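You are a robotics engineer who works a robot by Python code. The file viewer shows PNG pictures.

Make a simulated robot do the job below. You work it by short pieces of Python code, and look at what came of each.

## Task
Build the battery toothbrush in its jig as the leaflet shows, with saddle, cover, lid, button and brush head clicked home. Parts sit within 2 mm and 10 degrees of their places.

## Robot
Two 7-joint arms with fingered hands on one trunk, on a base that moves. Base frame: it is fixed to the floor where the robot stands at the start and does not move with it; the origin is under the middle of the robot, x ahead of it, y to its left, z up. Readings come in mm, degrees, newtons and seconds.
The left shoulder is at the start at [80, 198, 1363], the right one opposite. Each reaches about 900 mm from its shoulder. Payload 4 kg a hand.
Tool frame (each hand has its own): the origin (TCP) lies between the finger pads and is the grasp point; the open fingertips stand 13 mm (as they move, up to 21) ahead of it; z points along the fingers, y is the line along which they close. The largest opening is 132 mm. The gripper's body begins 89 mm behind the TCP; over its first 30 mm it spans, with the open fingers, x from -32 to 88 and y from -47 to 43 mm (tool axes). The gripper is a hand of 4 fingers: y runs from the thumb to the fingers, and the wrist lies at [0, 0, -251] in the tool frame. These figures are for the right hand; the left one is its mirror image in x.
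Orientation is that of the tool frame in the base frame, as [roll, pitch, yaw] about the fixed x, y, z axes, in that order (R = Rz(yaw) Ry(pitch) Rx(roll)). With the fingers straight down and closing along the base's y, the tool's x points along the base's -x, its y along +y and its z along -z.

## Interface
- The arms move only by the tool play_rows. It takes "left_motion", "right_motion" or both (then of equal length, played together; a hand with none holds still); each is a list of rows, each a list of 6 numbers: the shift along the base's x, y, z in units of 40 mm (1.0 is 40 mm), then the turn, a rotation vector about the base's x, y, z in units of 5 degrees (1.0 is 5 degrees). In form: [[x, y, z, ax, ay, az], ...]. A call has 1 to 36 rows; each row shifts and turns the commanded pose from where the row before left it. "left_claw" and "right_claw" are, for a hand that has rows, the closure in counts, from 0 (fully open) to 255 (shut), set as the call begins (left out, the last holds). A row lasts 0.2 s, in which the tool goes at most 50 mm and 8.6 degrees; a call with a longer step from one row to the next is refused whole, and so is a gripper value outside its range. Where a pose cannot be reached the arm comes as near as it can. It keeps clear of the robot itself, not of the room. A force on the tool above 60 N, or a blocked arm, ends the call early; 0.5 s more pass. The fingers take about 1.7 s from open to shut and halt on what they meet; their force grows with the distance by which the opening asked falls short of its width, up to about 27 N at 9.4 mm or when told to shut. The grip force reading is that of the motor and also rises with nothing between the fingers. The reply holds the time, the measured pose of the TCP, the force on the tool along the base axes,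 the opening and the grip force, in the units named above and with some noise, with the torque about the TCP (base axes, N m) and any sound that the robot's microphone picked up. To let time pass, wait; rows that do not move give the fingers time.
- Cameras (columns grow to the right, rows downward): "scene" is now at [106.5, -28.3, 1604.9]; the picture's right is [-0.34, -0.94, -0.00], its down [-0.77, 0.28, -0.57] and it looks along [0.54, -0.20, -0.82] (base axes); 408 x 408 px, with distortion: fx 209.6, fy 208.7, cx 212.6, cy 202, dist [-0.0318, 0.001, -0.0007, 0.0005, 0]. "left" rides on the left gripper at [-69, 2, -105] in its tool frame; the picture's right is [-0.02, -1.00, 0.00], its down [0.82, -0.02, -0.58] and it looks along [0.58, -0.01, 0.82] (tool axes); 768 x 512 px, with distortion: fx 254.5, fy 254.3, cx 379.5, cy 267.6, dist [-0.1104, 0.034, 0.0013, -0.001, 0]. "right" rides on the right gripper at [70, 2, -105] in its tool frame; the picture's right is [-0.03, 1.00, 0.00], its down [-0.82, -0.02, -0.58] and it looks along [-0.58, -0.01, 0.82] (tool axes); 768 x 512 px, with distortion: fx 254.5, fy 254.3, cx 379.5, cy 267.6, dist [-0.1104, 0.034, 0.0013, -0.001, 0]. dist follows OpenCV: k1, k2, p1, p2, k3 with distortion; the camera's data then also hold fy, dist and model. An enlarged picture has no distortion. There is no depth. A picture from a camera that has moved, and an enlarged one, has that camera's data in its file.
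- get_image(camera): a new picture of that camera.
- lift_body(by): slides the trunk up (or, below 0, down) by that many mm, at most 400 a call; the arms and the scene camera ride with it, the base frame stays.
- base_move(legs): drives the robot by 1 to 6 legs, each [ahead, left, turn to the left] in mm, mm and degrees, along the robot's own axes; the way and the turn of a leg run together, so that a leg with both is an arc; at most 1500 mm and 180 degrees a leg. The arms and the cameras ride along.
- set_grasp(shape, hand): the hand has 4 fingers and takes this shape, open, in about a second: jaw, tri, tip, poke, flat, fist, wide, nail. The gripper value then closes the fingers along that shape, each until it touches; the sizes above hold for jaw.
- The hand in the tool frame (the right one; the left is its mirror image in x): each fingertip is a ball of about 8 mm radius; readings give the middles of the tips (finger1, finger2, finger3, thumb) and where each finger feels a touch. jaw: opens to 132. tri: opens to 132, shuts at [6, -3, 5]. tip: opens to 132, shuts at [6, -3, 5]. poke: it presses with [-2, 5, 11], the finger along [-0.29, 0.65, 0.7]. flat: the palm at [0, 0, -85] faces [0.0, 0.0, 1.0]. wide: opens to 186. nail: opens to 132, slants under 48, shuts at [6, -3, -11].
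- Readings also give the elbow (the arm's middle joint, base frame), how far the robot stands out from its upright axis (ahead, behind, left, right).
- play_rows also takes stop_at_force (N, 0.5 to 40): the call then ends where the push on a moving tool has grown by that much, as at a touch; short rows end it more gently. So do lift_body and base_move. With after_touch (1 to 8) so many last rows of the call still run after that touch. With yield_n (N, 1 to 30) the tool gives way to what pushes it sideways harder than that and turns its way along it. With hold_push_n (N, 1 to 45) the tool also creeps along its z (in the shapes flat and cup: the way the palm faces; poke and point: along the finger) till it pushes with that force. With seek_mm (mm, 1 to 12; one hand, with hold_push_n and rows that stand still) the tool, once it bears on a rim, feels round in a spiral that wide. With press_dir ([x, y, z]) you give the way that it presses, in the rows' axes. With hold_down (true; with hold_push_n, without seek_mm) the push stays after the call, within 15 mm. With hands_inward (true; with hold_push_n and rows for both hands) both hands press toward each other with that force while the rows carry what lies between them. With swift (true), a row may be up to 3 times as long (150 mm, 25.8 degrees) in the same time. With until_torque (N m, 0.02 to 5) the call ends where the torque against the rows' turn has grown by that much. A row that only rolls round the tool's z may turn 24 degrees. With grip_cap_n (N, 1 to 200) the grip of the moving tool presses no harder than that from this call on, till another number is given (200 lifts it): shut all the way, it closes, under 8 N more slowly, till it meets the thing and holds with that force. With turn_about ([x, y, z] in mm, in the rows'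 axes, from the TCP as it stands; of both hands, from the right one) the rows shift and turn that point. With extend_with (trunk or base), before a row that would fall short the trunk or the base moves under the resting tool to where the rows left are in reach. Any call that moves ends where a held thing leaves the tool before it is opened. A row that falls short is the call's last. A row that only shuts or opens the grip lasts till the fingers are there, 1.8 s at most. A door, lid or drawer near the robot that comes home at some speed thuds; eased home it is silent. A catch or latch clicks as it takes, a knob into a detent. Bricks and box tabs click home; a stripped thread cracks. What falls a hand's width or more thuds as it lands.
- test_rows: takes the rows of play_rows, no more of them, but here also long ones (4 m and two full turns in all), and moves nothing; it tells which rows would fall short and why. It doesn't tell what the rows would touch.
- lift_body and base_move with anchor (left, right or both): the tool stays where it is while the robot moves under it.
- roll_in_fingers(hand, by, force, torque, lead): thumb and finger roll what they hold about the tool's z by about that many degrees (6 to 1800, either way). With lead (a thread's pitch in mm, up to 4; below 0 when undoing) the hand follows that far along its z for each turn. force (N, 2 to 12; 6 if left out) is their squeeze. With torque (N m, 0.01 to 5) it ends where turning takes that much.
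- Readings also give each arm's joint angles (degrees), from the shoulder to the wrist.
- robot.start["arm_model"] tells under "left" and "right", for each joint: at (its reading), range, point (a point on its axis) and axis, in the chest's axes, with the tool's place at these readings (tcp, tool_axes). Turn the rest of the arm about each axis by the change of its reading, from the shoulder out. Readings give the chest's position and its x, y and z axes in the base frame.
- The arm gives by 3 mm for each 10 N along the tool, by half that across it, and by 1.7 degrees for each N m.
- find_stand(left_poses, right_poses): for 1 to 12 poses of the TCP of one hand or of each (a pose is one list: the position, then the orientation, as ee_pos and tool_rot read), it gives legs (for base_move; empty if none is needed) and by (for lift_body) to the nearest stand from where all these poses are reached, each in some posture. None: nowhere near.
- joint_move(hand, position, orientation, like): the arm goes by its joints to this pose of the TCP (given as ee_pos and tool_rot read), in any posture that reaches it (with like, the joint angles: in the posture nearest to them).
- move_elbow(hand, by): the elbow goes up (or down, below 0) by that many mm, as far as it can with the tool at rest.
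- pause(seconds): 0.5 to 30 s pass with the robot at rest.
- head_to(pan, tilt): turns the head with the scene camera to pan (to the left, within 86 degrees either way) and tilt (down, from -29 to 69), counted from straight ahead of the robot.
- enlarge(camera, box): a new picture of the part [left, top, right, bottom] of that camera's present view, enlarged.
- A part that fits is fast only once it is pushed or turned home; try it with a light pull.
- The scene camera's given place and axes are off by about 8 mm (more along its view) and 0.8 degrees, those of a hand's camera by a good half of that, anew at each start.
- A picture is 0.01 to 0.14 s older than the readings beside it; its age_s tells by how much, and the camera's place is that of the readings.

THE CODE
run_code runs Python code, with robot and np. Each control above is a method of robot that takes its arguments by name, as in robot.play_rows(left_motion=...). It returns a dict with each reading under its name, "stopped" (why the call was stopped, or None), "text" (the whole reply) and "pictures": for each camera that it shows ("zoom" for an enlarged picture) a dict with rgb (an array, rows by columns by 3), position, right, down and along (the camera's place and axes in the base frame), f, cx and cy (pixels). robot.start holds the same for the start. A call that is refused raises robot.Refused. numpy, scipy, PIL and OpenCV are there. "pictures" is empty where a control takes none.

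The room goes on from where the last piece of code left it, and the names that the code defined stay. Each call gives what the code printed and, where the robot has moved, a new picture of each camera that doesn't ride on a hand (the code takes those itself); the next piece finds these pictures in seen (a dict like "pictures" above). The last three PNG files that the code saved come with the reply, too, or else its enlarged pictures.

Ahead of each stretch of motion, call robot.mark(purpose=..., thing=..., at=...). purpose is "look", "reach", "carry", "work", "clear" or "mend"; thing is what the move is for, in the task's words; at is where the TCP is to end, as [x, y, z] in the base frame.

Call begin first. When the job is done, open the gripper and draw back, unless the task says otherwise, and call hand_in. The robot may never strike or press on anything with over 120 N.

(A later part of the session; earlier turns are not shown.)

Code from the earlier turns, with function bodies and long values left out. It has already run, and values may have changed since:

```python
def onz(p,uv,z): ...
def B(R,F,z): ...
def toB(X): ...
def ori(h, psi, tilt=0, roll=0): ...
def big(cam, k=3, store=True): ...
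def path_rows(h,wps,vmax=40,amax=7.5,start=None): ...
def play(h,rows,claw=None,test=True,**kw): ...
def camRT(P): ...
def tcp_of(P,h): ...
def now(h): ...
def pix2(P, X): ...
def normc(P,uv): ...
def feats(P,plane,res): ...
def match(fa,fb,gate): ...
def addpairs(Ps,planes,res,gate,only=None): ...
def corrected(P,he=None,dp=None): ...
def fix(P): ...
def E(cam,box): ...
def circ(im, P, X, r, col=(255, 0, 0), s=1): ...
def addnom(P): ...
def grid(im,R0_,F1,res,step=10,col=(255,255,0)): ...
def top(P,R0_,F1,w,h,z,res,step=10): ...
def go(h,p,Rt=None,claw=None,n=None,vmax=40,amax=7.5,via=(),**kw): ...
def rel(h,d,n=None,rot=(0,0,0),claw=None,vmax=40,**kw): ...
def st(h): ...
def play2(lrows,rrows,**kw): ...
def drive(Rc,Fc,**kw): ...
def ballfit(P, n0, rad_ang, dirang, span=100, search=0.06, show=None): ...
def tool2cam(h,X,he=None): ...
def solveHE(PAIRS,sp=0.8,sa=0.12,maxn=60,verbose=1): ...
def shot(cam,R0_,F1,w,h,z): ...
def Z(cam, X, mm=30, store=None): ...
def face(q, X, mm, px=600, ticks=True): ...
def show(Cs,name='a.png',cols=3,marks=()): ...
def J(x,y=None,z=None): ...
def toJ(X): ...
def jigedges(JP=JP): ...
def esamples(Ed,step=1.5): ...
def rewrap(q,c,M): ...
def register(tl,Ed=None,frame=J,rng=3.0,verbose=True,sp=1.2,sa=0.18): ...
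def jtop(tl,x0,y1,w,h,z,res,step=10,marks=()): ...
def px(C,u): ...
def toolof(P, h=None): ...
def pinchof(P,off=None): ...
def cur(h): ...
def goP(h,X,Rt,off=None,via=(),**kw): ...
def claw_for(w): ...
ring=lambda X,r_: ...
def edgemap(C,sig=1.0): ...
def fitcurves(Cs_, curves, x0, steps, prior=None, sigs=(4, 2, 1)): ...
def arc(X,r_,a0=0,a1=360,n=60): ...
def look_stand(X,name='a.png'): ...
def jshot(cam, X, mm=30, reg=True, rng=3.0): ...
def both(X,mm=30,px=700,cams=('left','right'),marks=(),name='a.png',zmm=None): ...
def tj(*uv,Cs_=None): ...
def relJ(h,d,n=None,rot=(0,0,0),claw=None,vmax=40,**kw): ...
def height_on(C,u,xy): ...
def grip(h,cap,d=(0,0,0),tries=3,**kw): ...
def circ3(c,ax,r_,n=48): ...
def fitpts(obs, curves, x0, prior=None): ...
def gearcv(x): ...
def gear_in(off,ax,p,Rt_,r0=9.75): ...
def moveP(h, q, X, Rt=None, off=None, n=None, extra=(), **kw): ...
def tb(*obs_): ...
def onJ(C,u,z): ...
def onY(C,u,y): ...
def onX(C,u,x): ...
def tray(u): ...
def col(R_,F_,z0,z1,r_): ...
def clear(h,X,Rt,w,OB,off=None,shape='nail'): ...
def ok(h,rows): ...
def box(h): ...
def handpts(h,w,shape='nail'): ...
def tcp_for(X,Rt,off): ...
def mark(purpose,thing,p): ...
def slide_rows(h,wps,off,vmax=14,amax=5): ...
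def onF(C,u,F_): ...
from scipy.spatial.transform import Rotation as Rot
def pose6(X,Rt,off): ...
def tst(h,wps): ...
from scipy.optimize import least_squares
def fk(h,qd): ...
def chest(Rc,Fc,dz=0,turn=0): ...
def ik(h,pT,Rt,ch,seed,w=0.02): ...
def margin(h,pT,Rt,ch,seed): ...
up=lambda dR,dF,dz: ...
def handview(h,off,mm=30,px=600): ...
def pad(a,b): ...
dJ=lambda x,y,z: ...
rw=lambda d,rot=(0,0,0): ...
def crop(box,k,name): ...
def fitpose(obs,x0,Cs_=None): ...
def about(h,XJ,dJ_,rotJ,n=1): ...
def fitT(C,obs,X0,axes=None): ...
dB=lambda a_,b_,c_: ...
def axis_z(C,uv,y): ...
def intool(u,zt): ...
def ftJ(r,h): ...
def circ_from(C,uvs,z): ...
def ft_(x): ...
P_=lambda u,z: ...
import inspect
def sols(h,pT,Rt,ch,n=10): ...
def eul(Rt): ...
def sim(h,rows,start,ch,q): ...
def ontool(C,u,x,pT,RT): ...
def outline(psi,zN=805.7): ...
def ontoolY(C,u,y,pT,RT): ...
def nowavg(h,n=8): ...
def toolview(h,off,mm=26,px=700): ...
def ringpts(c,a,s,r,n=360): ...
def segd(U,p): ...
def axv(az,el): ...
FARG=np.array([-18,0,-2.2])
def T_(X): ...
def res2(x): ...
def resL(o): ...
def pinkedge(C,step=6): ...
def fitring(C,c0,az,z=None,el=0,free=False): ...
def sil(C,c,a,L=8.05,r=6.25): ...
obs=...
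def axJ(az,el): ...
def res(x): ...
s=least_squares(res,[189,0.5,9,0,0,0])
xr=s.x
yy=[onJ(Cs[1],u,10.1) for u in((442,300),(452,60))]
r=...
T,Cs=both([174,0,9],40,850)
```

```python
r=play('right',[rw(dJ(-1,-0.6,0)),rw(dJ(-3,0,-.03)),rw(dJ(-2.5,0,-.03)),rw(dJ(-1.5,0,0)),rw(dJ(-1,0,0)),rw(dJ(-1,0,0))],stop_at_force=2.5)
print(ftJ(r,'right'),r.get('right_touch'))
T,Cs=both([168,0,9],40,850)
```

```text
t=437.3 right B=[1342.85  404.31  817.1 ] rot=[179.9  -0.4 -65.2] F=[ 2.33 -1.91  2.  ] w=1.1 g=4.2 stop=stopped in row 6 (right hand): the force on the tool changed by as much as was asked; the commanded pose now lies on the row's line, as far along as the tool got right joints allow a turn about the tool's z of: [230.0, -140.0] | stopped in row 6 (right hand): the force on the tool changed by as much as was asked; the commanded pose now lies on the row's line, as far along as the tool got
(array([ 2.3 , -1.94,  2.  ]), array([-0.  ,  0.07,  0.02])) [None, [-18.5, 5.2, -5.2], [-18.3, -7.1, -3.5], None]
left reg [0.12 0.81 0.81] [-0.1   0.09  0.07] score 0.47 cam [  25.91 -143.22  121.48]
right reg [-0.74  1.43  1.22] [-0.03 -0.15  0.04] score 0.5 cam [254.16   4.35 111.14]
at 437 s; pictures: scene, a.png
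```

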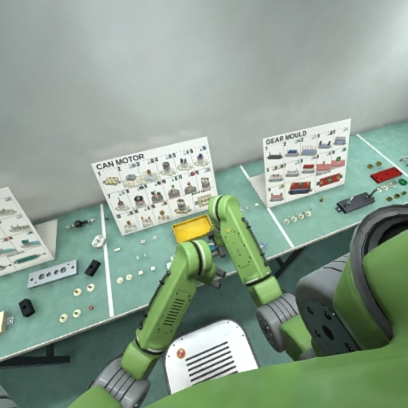

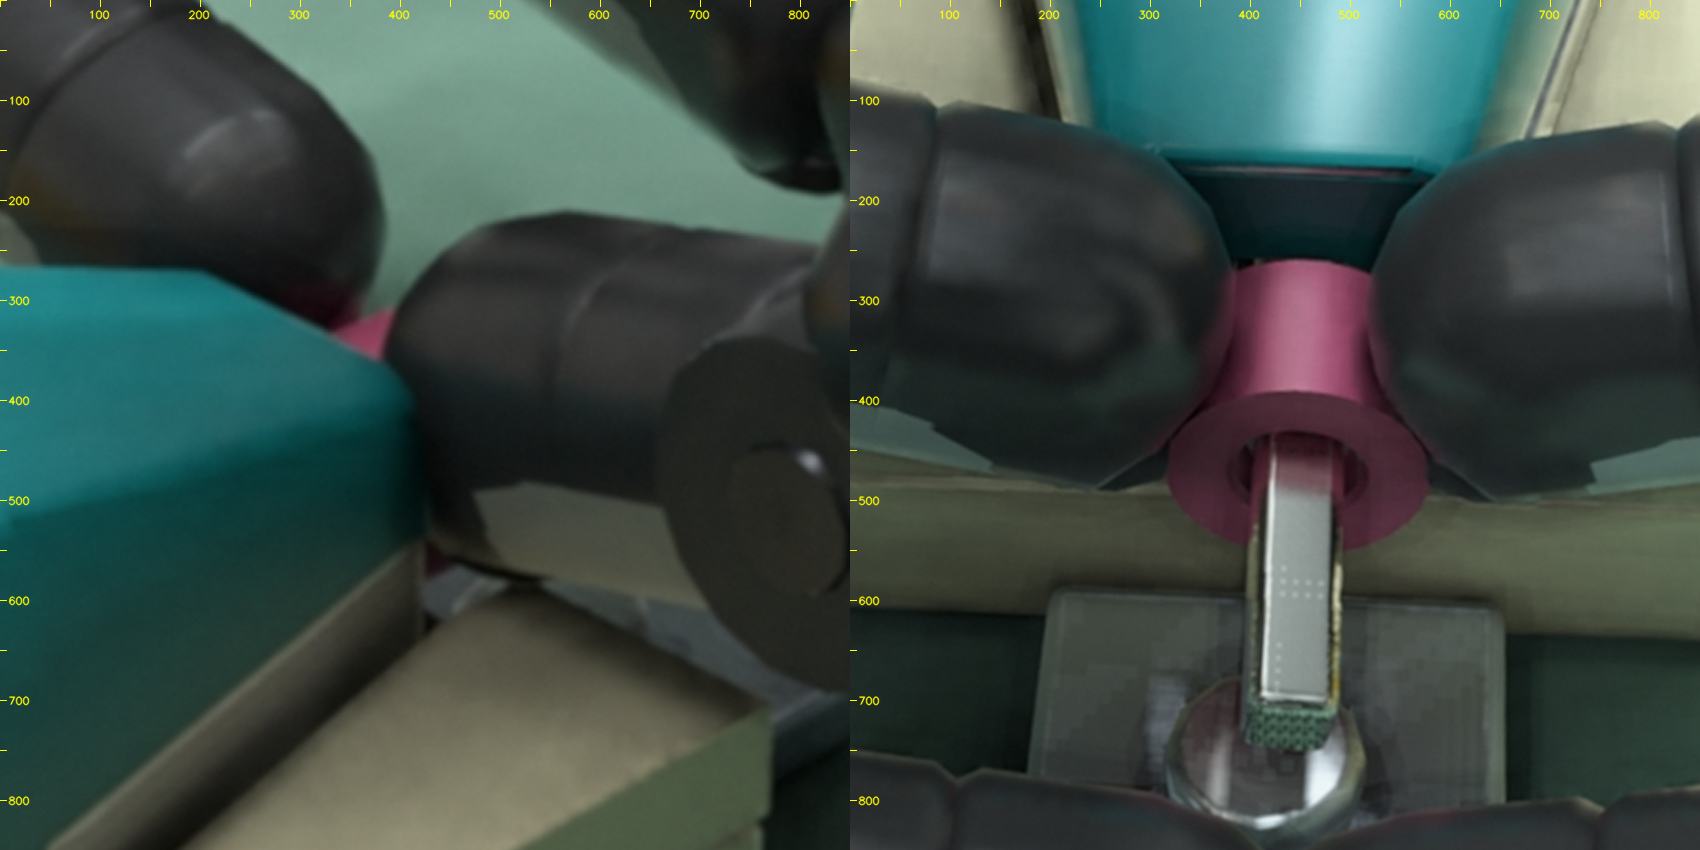

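```python
C=Cs[1]
print('rear face centre',onJ(C,(448,470),7.9),'lead top',onJ(C,(451,259),14.15),'rear top',onJ(C,(449,391),14.15))
print('nose top edge',onJ(C,(445,163),18.0),'tip top',onJ(C,(443,704),10.1))
print(toJ(toolof(T[1][0])[0]))
crop((2900,1700,3260,1900),5,'c.png')
```

```text
rear face centre [169.81   1.2    7.9 ] lead top [162.11   0.95  14.15] rear top [170.31   1.22  14.15]
nose top edge [159.64   0.53  18.  ] tip top [184.59   1.63  10.1 ]
[184.86   0.48   4.92]
at 437 s; pictures: c.png
```

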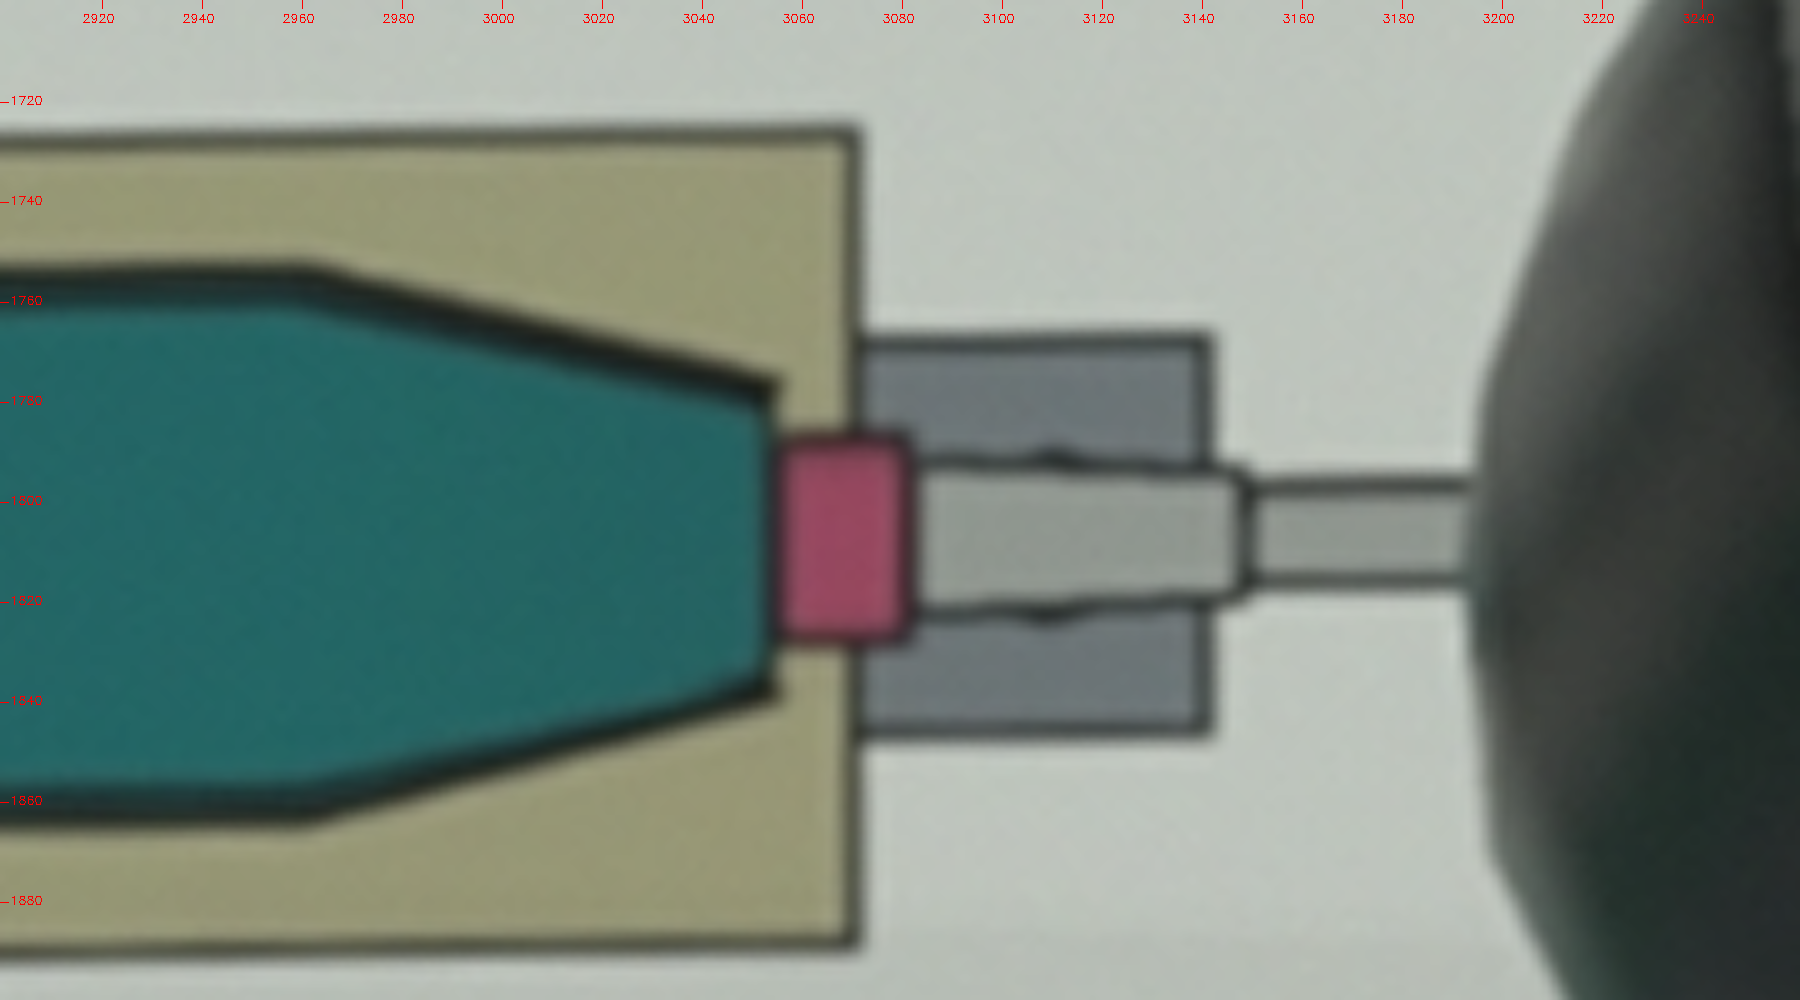

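```python
mark('work','pink ring',now('right')[0]+dJ(0.8,-0.8,0.4))
r=play('right',[rw([0,0,0])]*2,claw=claw_for(10))
r=play('right',[rw(dJ(3.2,-0.9,0.5))])
r=grip('right',3)
r=play('right',[rw(dJ(-1.2,0,0)),rw(dJ(-.8,0,0)),rw(dJ(-.6,0,0))],stop_at_force=2)
print(ftJ(r,'right'),r.get('right_touch'))
T,Cs=both([168,0,9],40,850)
```

```text
t=438.4 right B=[1343.33  403.44  815.6 ] rot=[179.9  -0.5 -65.2] F=[-0.56 -0.52 -1.4 ] w=9.8 g=0.0 stop=None right joints allow a turn about the tool's z of: [230.0, -140.0]
t=439.1 right B=[1346.53  402.02  817.6 ] rot=[179.9  -0.5 -65.3] F=[-0.1  -0.72 -0.5 ] w=9.8 g=0.0 stop=None right joints allow a turn about the tool's z of: [230.0, -140.0]
t=440.2 right B=[1346.44  402.06  817.9 ] rot=[179.9  -0.5 -65.2] F=[-0.48 -0.34  1.  ] w=1.1 g=3.4 stop=None right joints allow a turn about the tool's z of: [230.0, -140.0]
[[18.4, 5.9, -11.7], [-18.5, 10.6, -9.3], [-18.3, -11.5, -10.0], [18.9, -6.8, -10.8]] [None, [-19.8, 6.4, -2.3], [-20.1, -5.8, -2.8], None]
t=441.2 right B=[1343.96  403.38  817.1 ] rot=[179.9  -0.5 -65.2] F=[ 1.06 -0.58  2.4 ] w=0.6 g=3.0 stop=None right joints allow a turn about the tool's z of: [230.0, -140.0]
(array([ 1.05, -0.59,  2.4 ]), array([-0.03,  0.05,  0.02])) [None, [-19.5, 6.3, -2.6], [-20.5, -5.6, -2.7], None]
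left reg [0.02 0.63 0.58] [0.04 0.08 0.06] score 0.46 cam [  25.73 -143.36  121.15]
right reg [-1.81  1.38  1.35] [-0.03 -0.14 -0.07] score 0.49 cam [254.21   3.67 111.96]
at 441 s; pictures: scene, a.png
```

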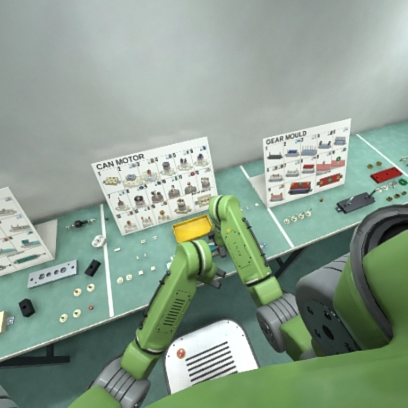

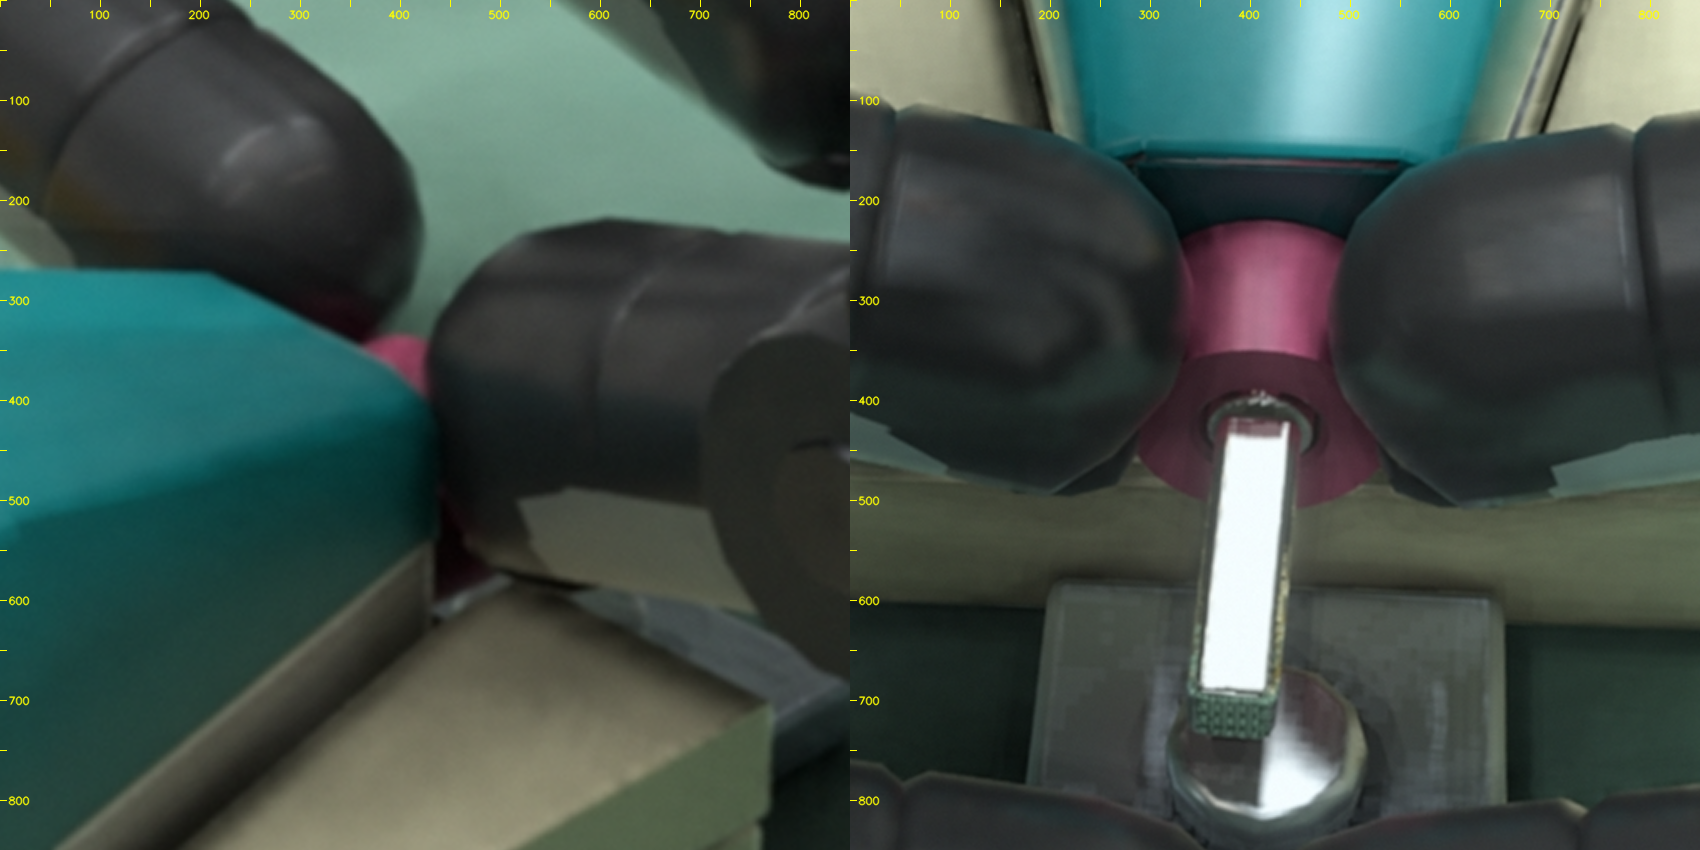

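```python
print('rear face',onJ(Cs[1],(411,428),7.9),'nose top',onJ(Cs[1],(425,153),18.0),'tip',onJ(Cs[1],(384,692),10.1))
XH=B(1474,351,812)
qs=[Z(c,XH,100) for c in('left','scene')];Ch=[face(q,XH,100,900) for q in qs];show(Ch,'a.png')
```

```text
rear face [167.32  -0.67   7.9 ] nose top [159.02  -0.36  18.  ] tip [184.05  -1.07  10.1 ]
at 441 s; pictures: a.png
```

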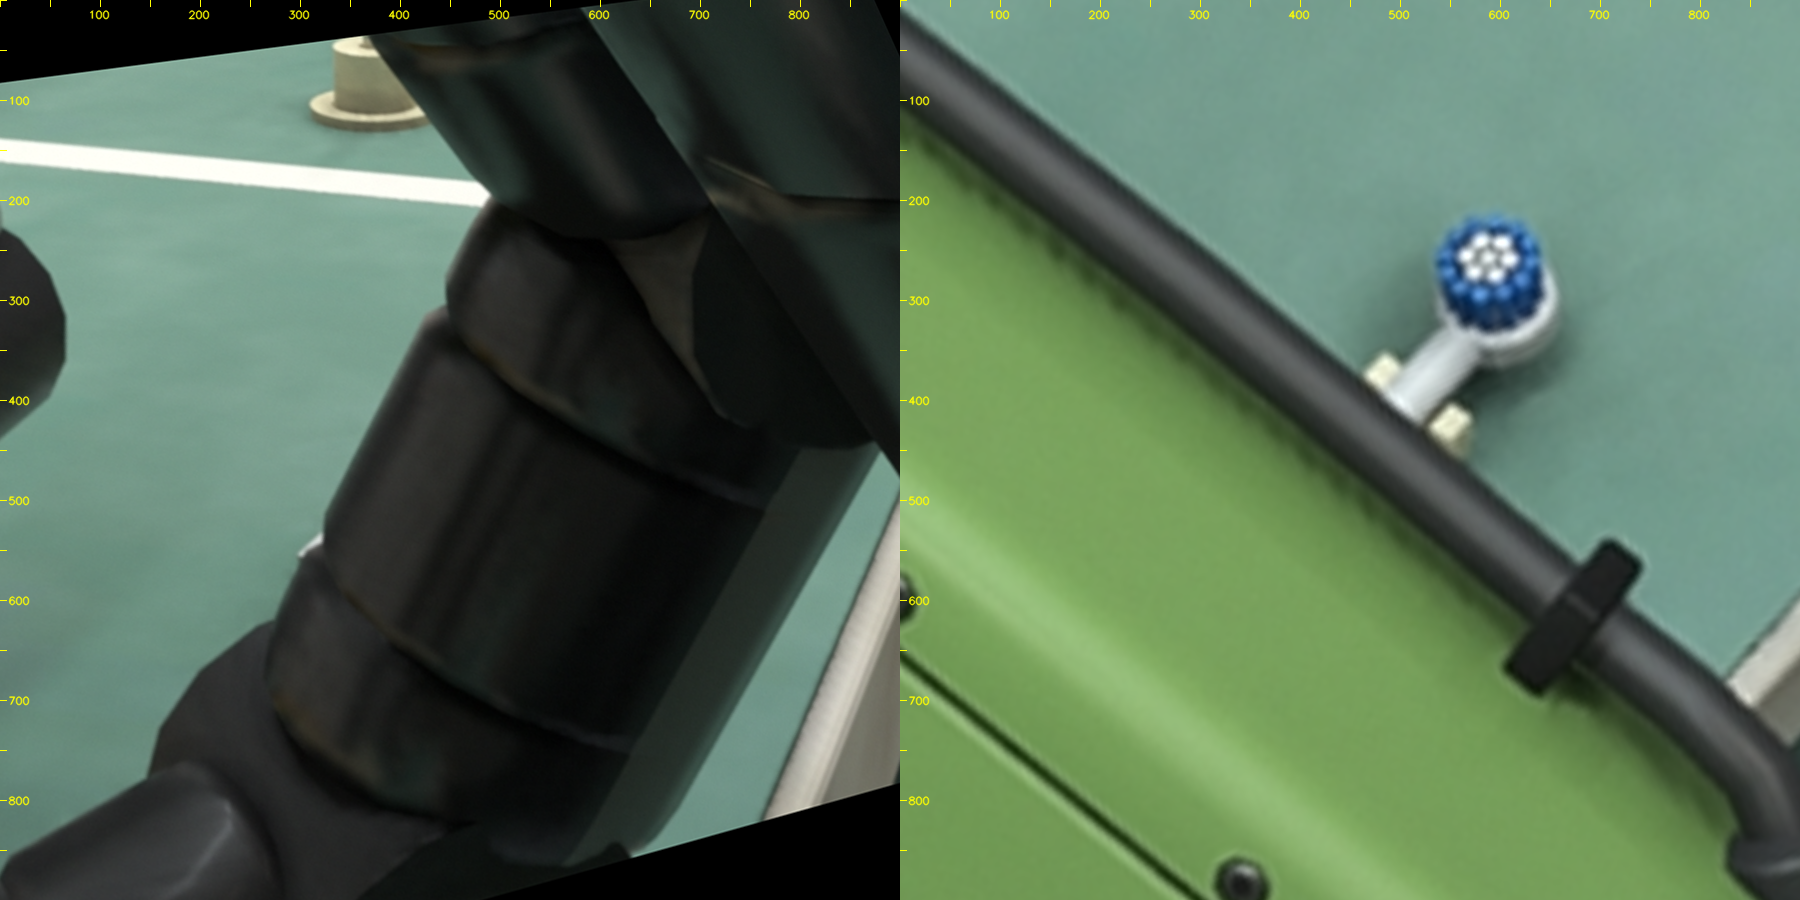

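```python
mark('clear','pink ring',now('right')[0]+dJ(6,0,16))
r=play('right',[rw(dJ(0,0.55,0.3))])
r=play('right',[rw([0,0,0])]*2,claw=claw_for(14))
pr,Rr=now('right');RH=ori('right',90.8,0);pH=B(1468,351,826)
mark('reach','brush head',B(1468,351,808))
rows=path_rows('right',[(pr+dJ(5,0,13),Rr,1),(pr+dJ(30,-10,20),RH,1),(pH+dB(-15,5,9),RH,3),(pH,RH,1)],start=(pr,Rr))
r=play('right',rows);st('right')
q=Z('right',XH,110);Ch=[face(q,XH,100,1000)];show(Ch,'a.png')
T,Cs=both([172,0,9],44,800,name='b.png')
```

```text
t=441.4 right B=[1343.96  403.38  817.1 ] rot=[179.9  -0.5 -65.2] F=[ 0.85 -0.05  1.8 ] w=0.6 g=3.2 stop=None right joints allow a turn about the tool's z of: [230.0, -140.0]
t=442.6 right B=[1343.77  403.68  816.3 ] rot=[179.9  -0.5 -65.2] F=[0.8  0.08 0.2 ] w=13.9 g=0.1 stop=None right joints allow a turn about the tool's z of: [230.0, -140.0]
t=444.4 right B=[1467.66  351.27  826.1 ] rot=[-179.9    0.2  -65.4] F=[ 0.21  0.23 -0.6 ] w=14.0 g=0.0 stop=None right joints allow a turn about the tool's z of: [260.0, -50.0]
right TCP [1467.74  351.26  826.38] psi,tilt,roll [90.89 -0.02 -0.23]
left reg [-0.3   0.69  0.12] [0.11 0.01 0.02] score 0.48 cam [  25.54 -143.25  120.79]
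right reg [-0.99  1.04 -0.23] [ 0.06  0.27 -0.11] score 0.44 cam [378.9  -50.7  118.51]
at 444 s; pictures: scene, a.png, b.png
```

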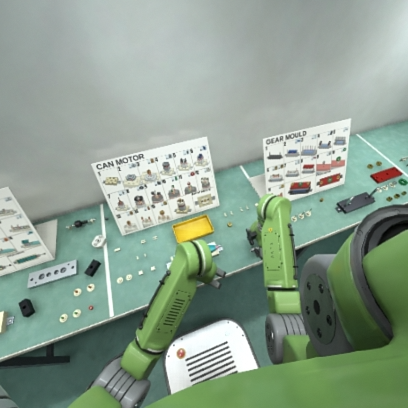

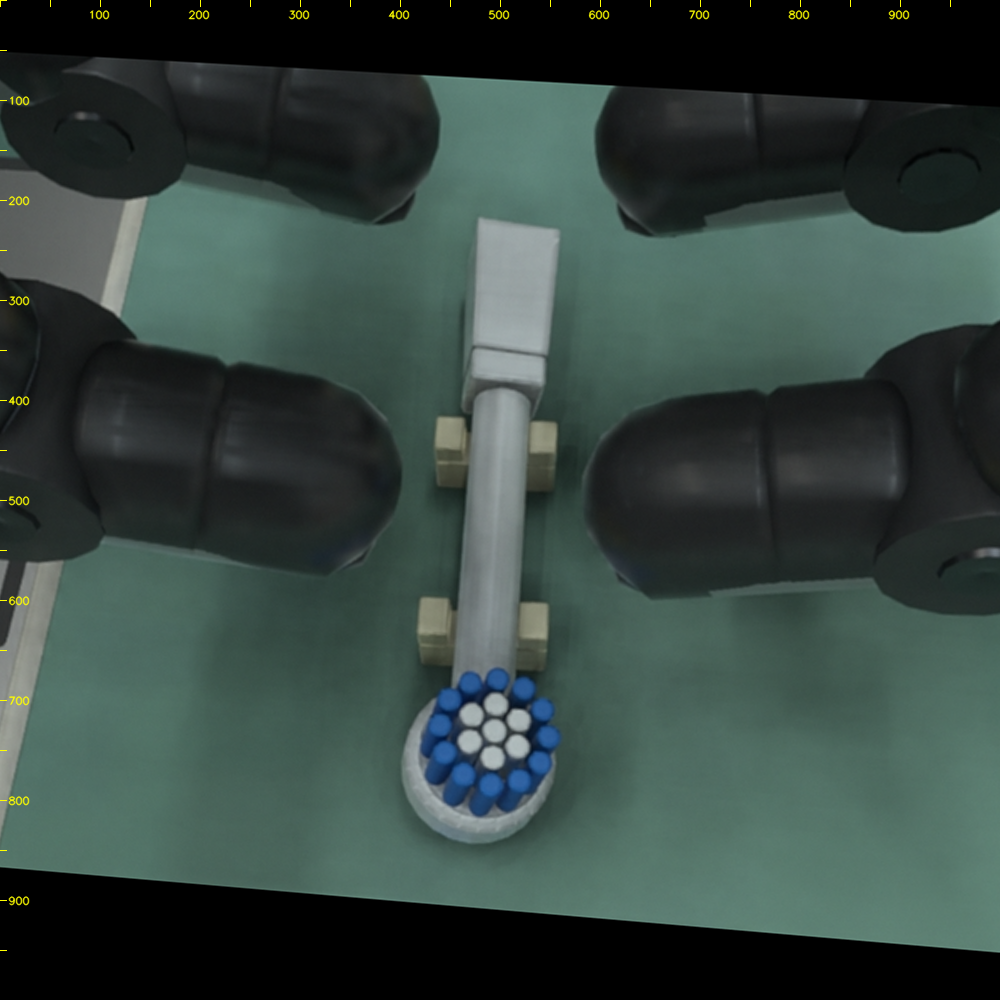

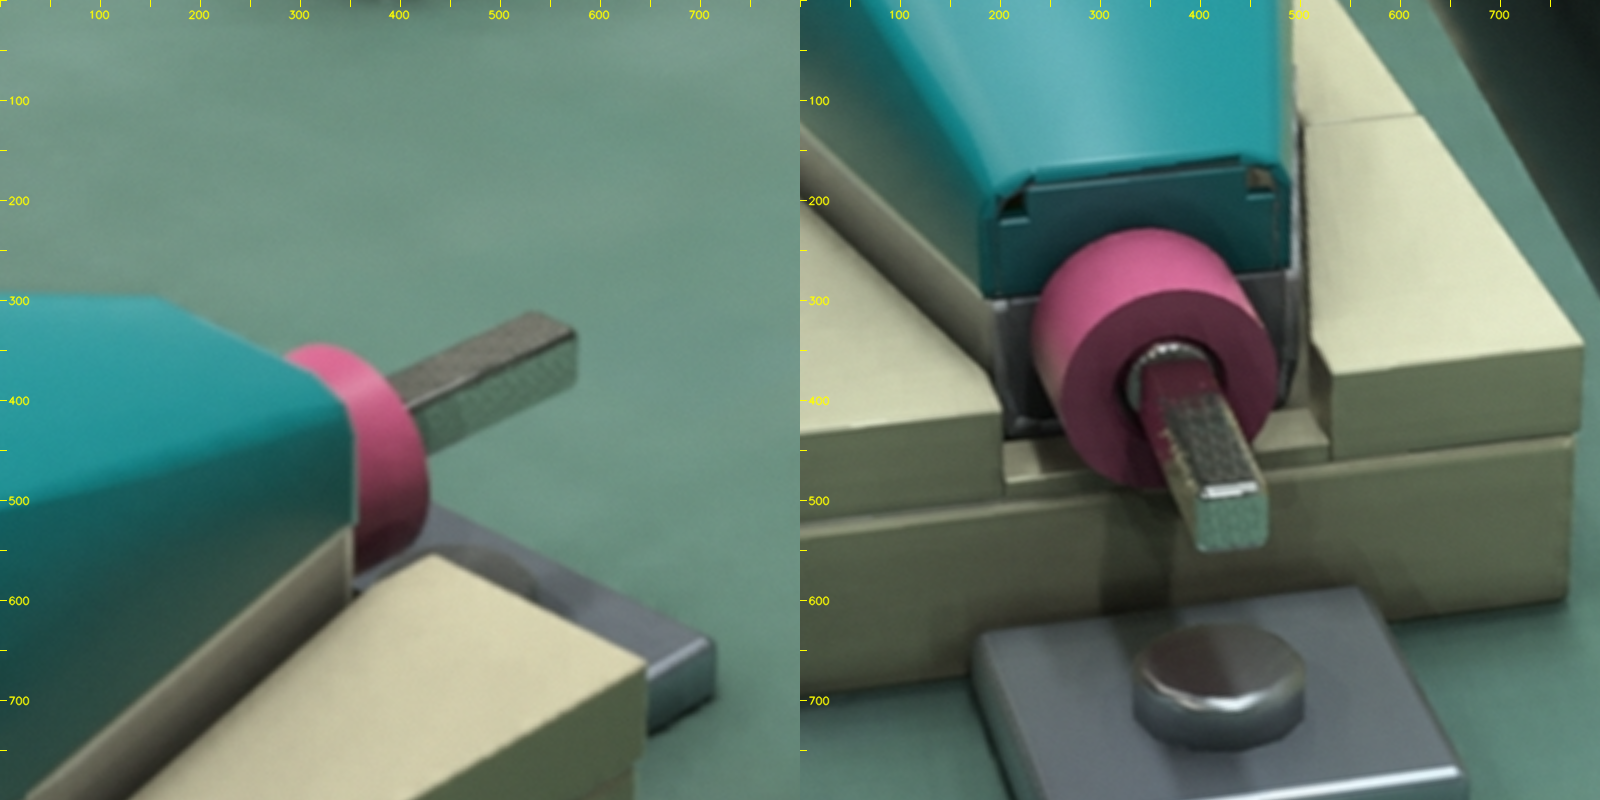

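```python
qa=Z('right',B(1455,351,810),36);qb=Z('right',B(1494,351,812),36)
Ca=face(qa,B(1455,351,810),36,900);Cb=face(qb,B(1494,351,812),36,900);show([Ca,Cb],'a.png')
qs_=Z('scene',XH,100);ql=Z('left',XH,100);show([face(qs_,XH,90,900),face(ql,XH,90,900)],'b.png')
print(toB(fix(qa)['position']))
```

```text
[1537.87  355.57  932.04]
at 444 s; pictures: a.png, b.png
```

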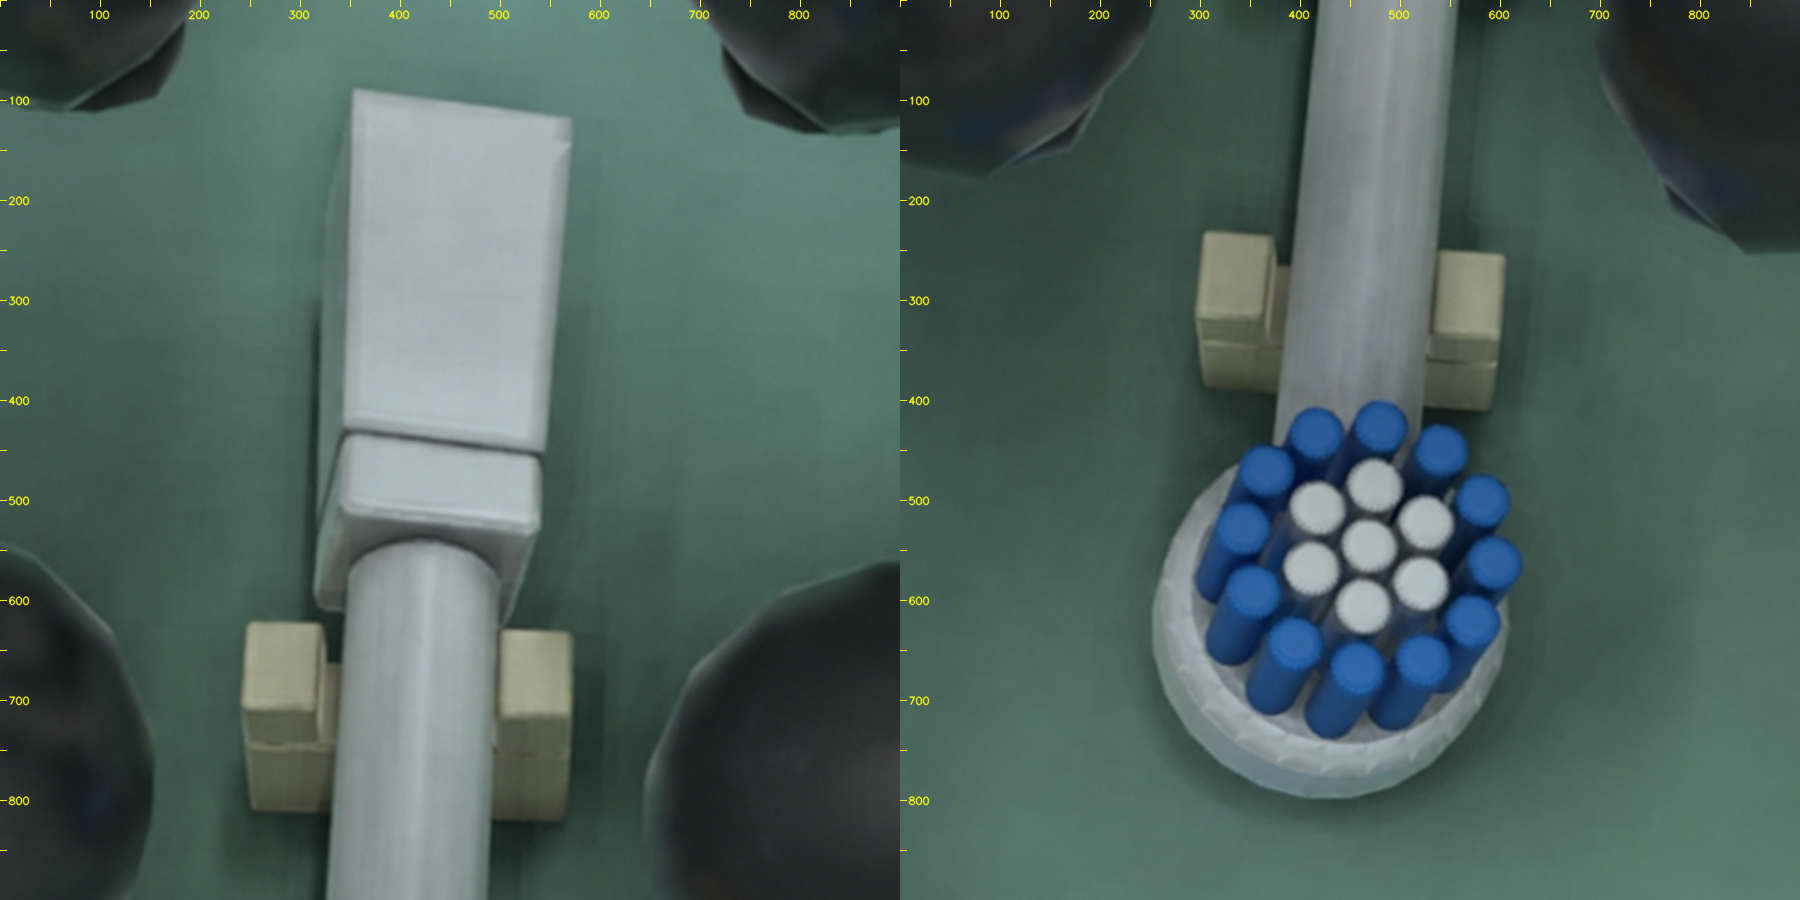

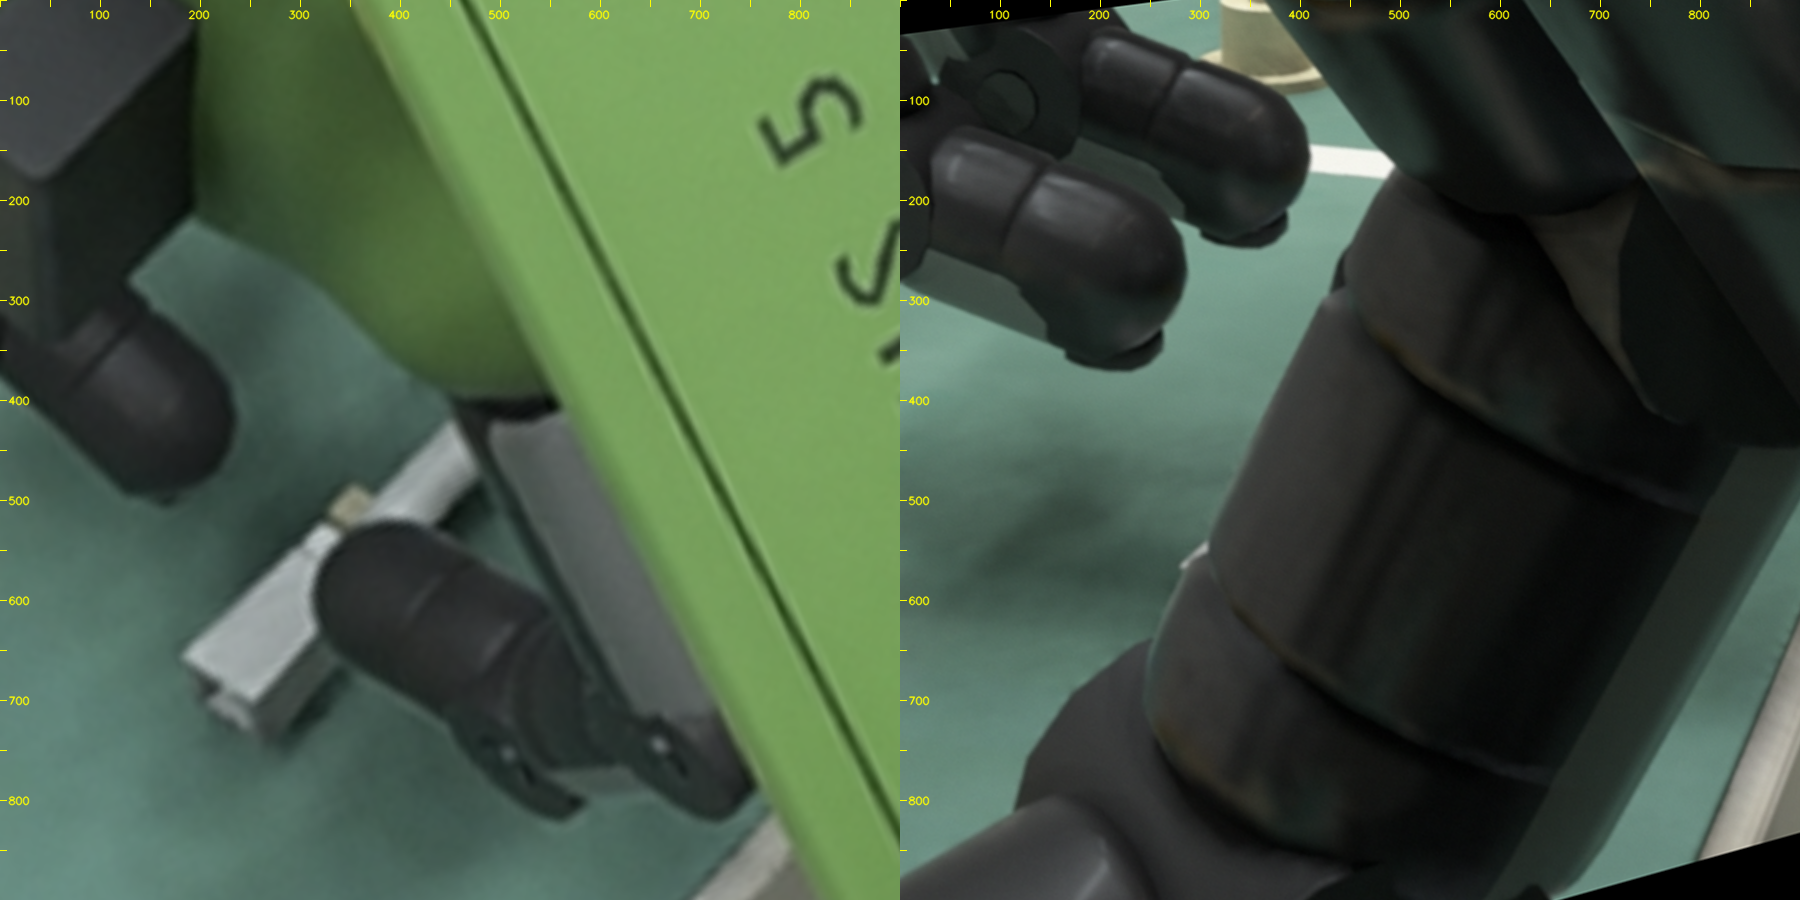

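```python
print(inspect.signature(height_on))
def vert(C,ub,ut,z0=800.3):
    Xb=onz(C,ub,z0);zs=np.linspace(z0,z0+15,301);U=pix2(C,np.array([[Xb[0],Xb[1],z] for z in zs]));return toB(Xb).round(1),zs[np.argmin(np.abs(U[:,1]-ut))]
for C,ub,uts in((Ca,(251,810),(745,709)),(Ca,(566,820),(752,716)),(Cb,(305,387),(343,316)),(Cb,(591,409),(363,337))):print([vert(C,ub,u) for u in uts])
za=808.2
def hp(x,s,v,w):
    a=axv(x[2],0);Rr_=Rot.from_rotvec(a*x[3],degrees=True);side=np.cross([0,0,1.],a)
    return B(x[0],x[1],x[8])+s*a+Rr_.apply(v*side+w*np.array([0,0,1.]))
def res(x):
    w0,w1,L1,L2=x[4:8];o=[]
    for C,u,p in((Ca,(353,89),(0,-w0/2,w0/2)),(Ca,(573,118),(0,w0/2,w0/2)),(Ca,(344,428),(L1,-w1/2,w1/2)),(Ca,(546,452),(L1,w1/2,w1/2)),
                 (Ca,(337,514),(L2,-w1/2,w1/2)),(Ca,(542,536),(L2,w1/2,w1/2)),(Ca,(312,610),(L2,-w1/2,-w1/2)),(Cb,(469,545),(x[9],0,x[10])),(Cb,(440,588),(x[9],0,x[11]))):
        o+=list(pix2(C,hp(x,*p))[0]-u)
    for C,u in((Ca,(409,890)),(Ca,(421,620)),(Cb,(486,10)),(Cb,(449,420))):
        U=pix2(C,np.array([hp(x,s,0,0) for s in(15,60)]));d=(U[1]-U[0])/np.linalg.norm(U[1]-U[0]);o.append(np.cross(d,np.array(u)-U[0]))
    return o+[(x[8]-za)*10,(x[10]-x[11]-7)*.5]
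s=least_squares(res,[1441,351,0,-9,8.9,7.8,17,20,za,60,12,4]);xh=s.x;print(xh.round(2),np.round(s.fun,1))
print('disc end',toB(onz(Cb,(425,797),za-1)),'disc sides',toB(onz(Cb,(252,620),za+1)),toB(onz(Cb,(608,630),za+1)))
```

```text
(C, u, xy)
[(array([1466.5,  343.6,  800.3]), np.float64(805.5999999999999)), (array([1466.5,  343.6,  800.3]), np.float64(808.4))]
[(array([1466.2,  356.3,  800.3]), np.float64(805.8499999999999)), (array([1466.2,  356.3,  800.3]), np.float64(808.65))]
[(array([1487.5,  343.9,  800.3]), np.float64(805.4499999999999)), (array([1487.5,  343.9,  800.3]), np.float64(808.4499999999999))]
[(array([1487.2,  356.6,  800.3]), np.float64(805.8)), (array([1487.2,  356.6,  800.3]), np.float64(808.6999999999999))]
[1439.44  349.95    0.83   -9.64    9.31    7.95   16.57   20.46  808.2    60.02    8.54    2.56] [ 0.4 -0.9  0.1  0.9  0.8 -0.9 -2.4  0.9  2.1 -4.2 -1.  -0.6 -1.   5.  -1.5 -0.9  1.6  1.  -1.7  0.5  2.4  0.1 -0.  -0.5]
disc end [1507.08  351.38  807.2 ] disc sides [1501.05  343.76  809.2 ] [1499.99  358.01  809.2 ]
at 444 s; pictures: none, as the robot has not moved
```

```python
aH=axv(0.83,0);MOUTH=B(1439.7,349.97,808.6)
RG=Rot.from_rotvec(aH*-9.6,degrees=True)*ori('right',90.83,-7)
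AX=np.array([-18,0,-0.3])   # point of the head's axis under the far pair, tool frame
pG=tcp_for(MOUTH+11.5*aH,RG,AX);print(toB(pG))
mark('reach','brush head',pG)
up=RG.apply([0,0,-1])
pT,RT=toolof(qa)
r=play('right',path_rows('right',[(pG+[0,0,7]+dB(0,1,0),RG,3),(pG,RG,2)],start=(pT,RT)),stop_at_force=1.5);st('right')
qa2=Z('right',B(1451,350,811),40);Ca2=face(qa2,B(1451,350,811),36,900);qb2=Z('right',B(1494,351,812),40);Cb2=face(qb2,B(1494,351,812),36,900)
pT,RT=toolof(qa2)
show([Ca2,Cb2],'a.png')
```

```text
[1469.09  350.71  810.47]
t=445.9 right B=[1469.86  350.07  809.7 ] rot=[170.2  -6.9 -64.2] F=[0.43 0.47 0.9 ] w=14.0 g=0.0 stop=None right joints allow a turn about the tool's z of: [260.0, -80.0]
right TCP [1467.8   350.71  809.62] psi,tilt,roll [92.07 -6.85  9.74]
at 446 s; pictures: scene, a.png
```

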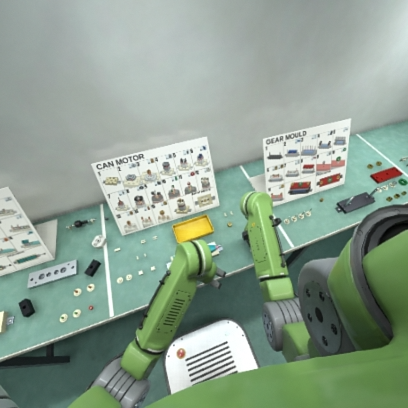

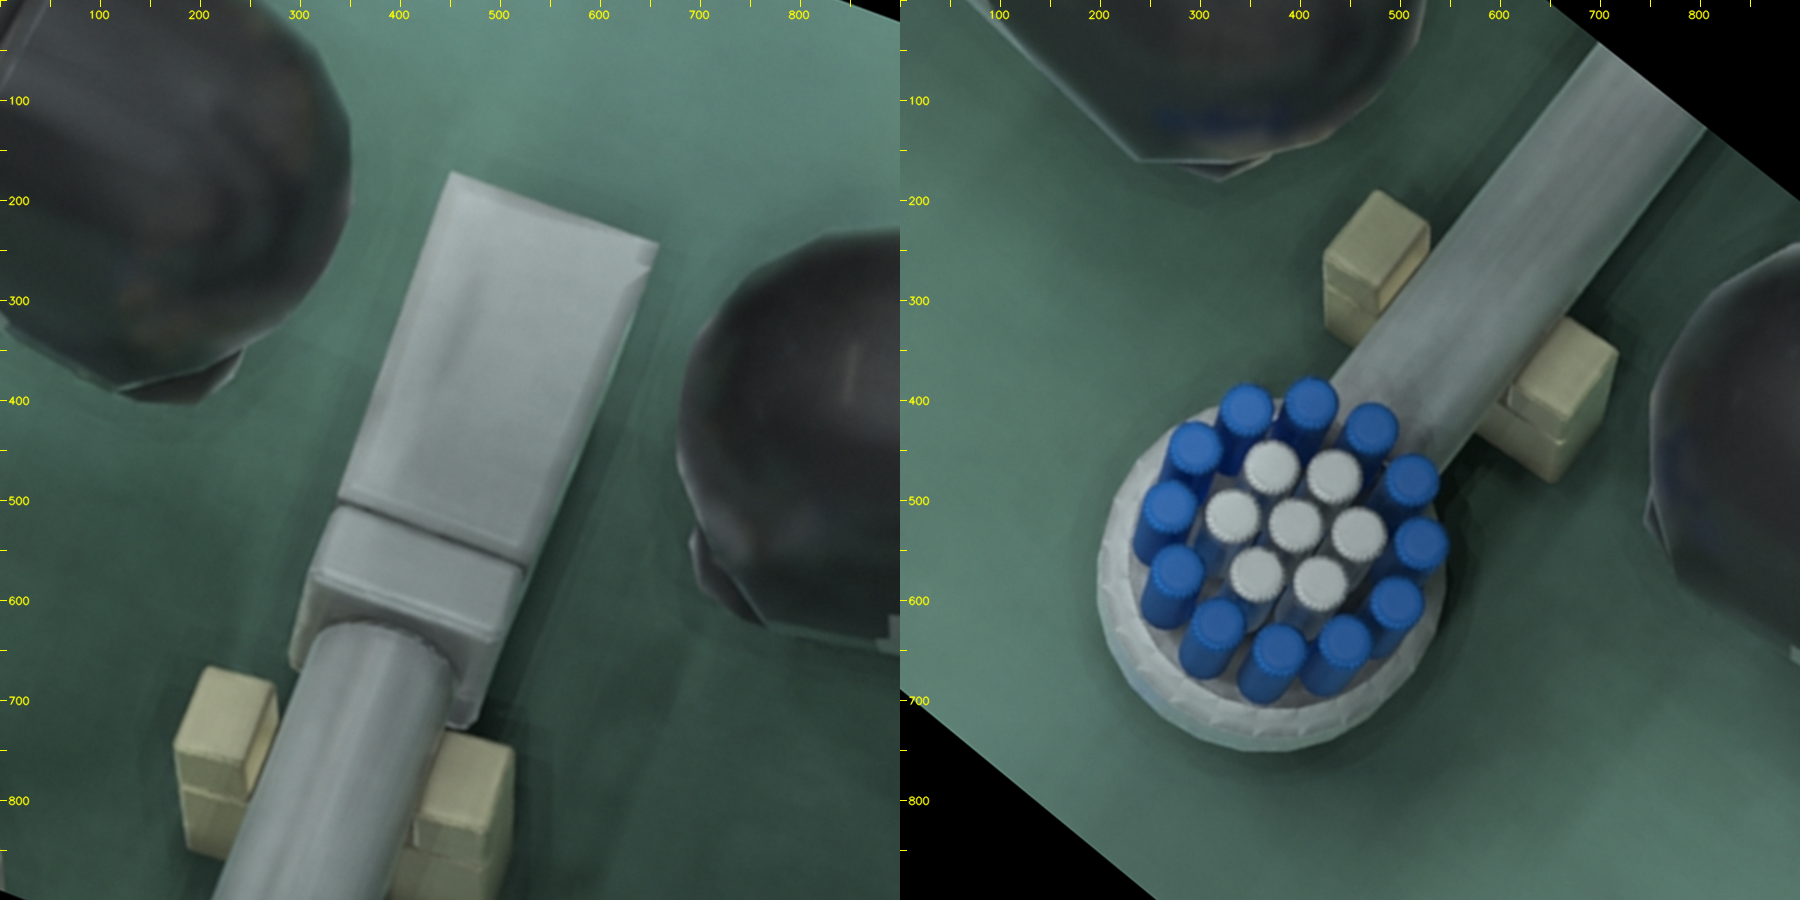

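```python
k=0.997
HM={'m-':(0,-4.655,4.655),'m+':(0,4.655,4.655),'r-':(16.57,-3.975,3.975),'r+':(16.57,3.975,3.975),'c-':(20.46,-3.975,3.975),'c+':(20.46,3.975,3.975)}
pts=[(Ca2,(451,171),hp(xh,*HM['m-'])),(Ca2,(659,244),hp(xh,*HM['m+'])),(Ca2,(337,497),hp(xh,*HM['r-'])),(Ca2,(531,565),hp(xh,*HM['r+'])),(Cb2,(396,525),hp(xh,xh[9],0,xh[10])),
     (Ca2,(186,848),onz(Ca,(251,810),800.3)),(Ca2,(175,746),onz(Ca,(243,709),808.5)),(Ca2,(489,833),onz(Ca,(572,716),808.5)),(Cb2,(654,482),onz(Cb,(591,409),800.3)),(Cb2,(718,353),onz(Cb,(606,254),808.5)),(Cb2,(424,256),onz(Cb,(296,316),808.5))]
def res(d): return np.concatenate([pix2(C,X_+dB(*d))[0]-u for C,u,X_ in pts])
s=least_squares(res,[0,0,0],loss='soft_l1',f_scale=2);print('shift',s.x,np.round(s.fun,0))
M2=MOUTH+dB(*s.x)
print('mouth in tool',T_(M2),'axis under far pair',[T_(M2+s_*aH).round(2) for s_ in(10,12)],'dir',RT.inv().apply(aH))
tv=toolview('right',FARG,30,700);show([tv],'a.png')
```

```text
shift [-0.83 -0.08 -0.7 ] [ 2. -1.  4.  1.  3. -0. -0.  0.  5. -2. -1.  1. -2.  3. -1. -1. -2.  2.  0. -2. -4. -0.]
mouth in tool [-28.94   0.07  -1.76] axis under far pair [array([-19.01,   0.08,  -0.55]), array([-17.03,   0.08,  -0.3 ])] dir [0.99 0.   0.12]
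at 446 s; pictures: a.png
```

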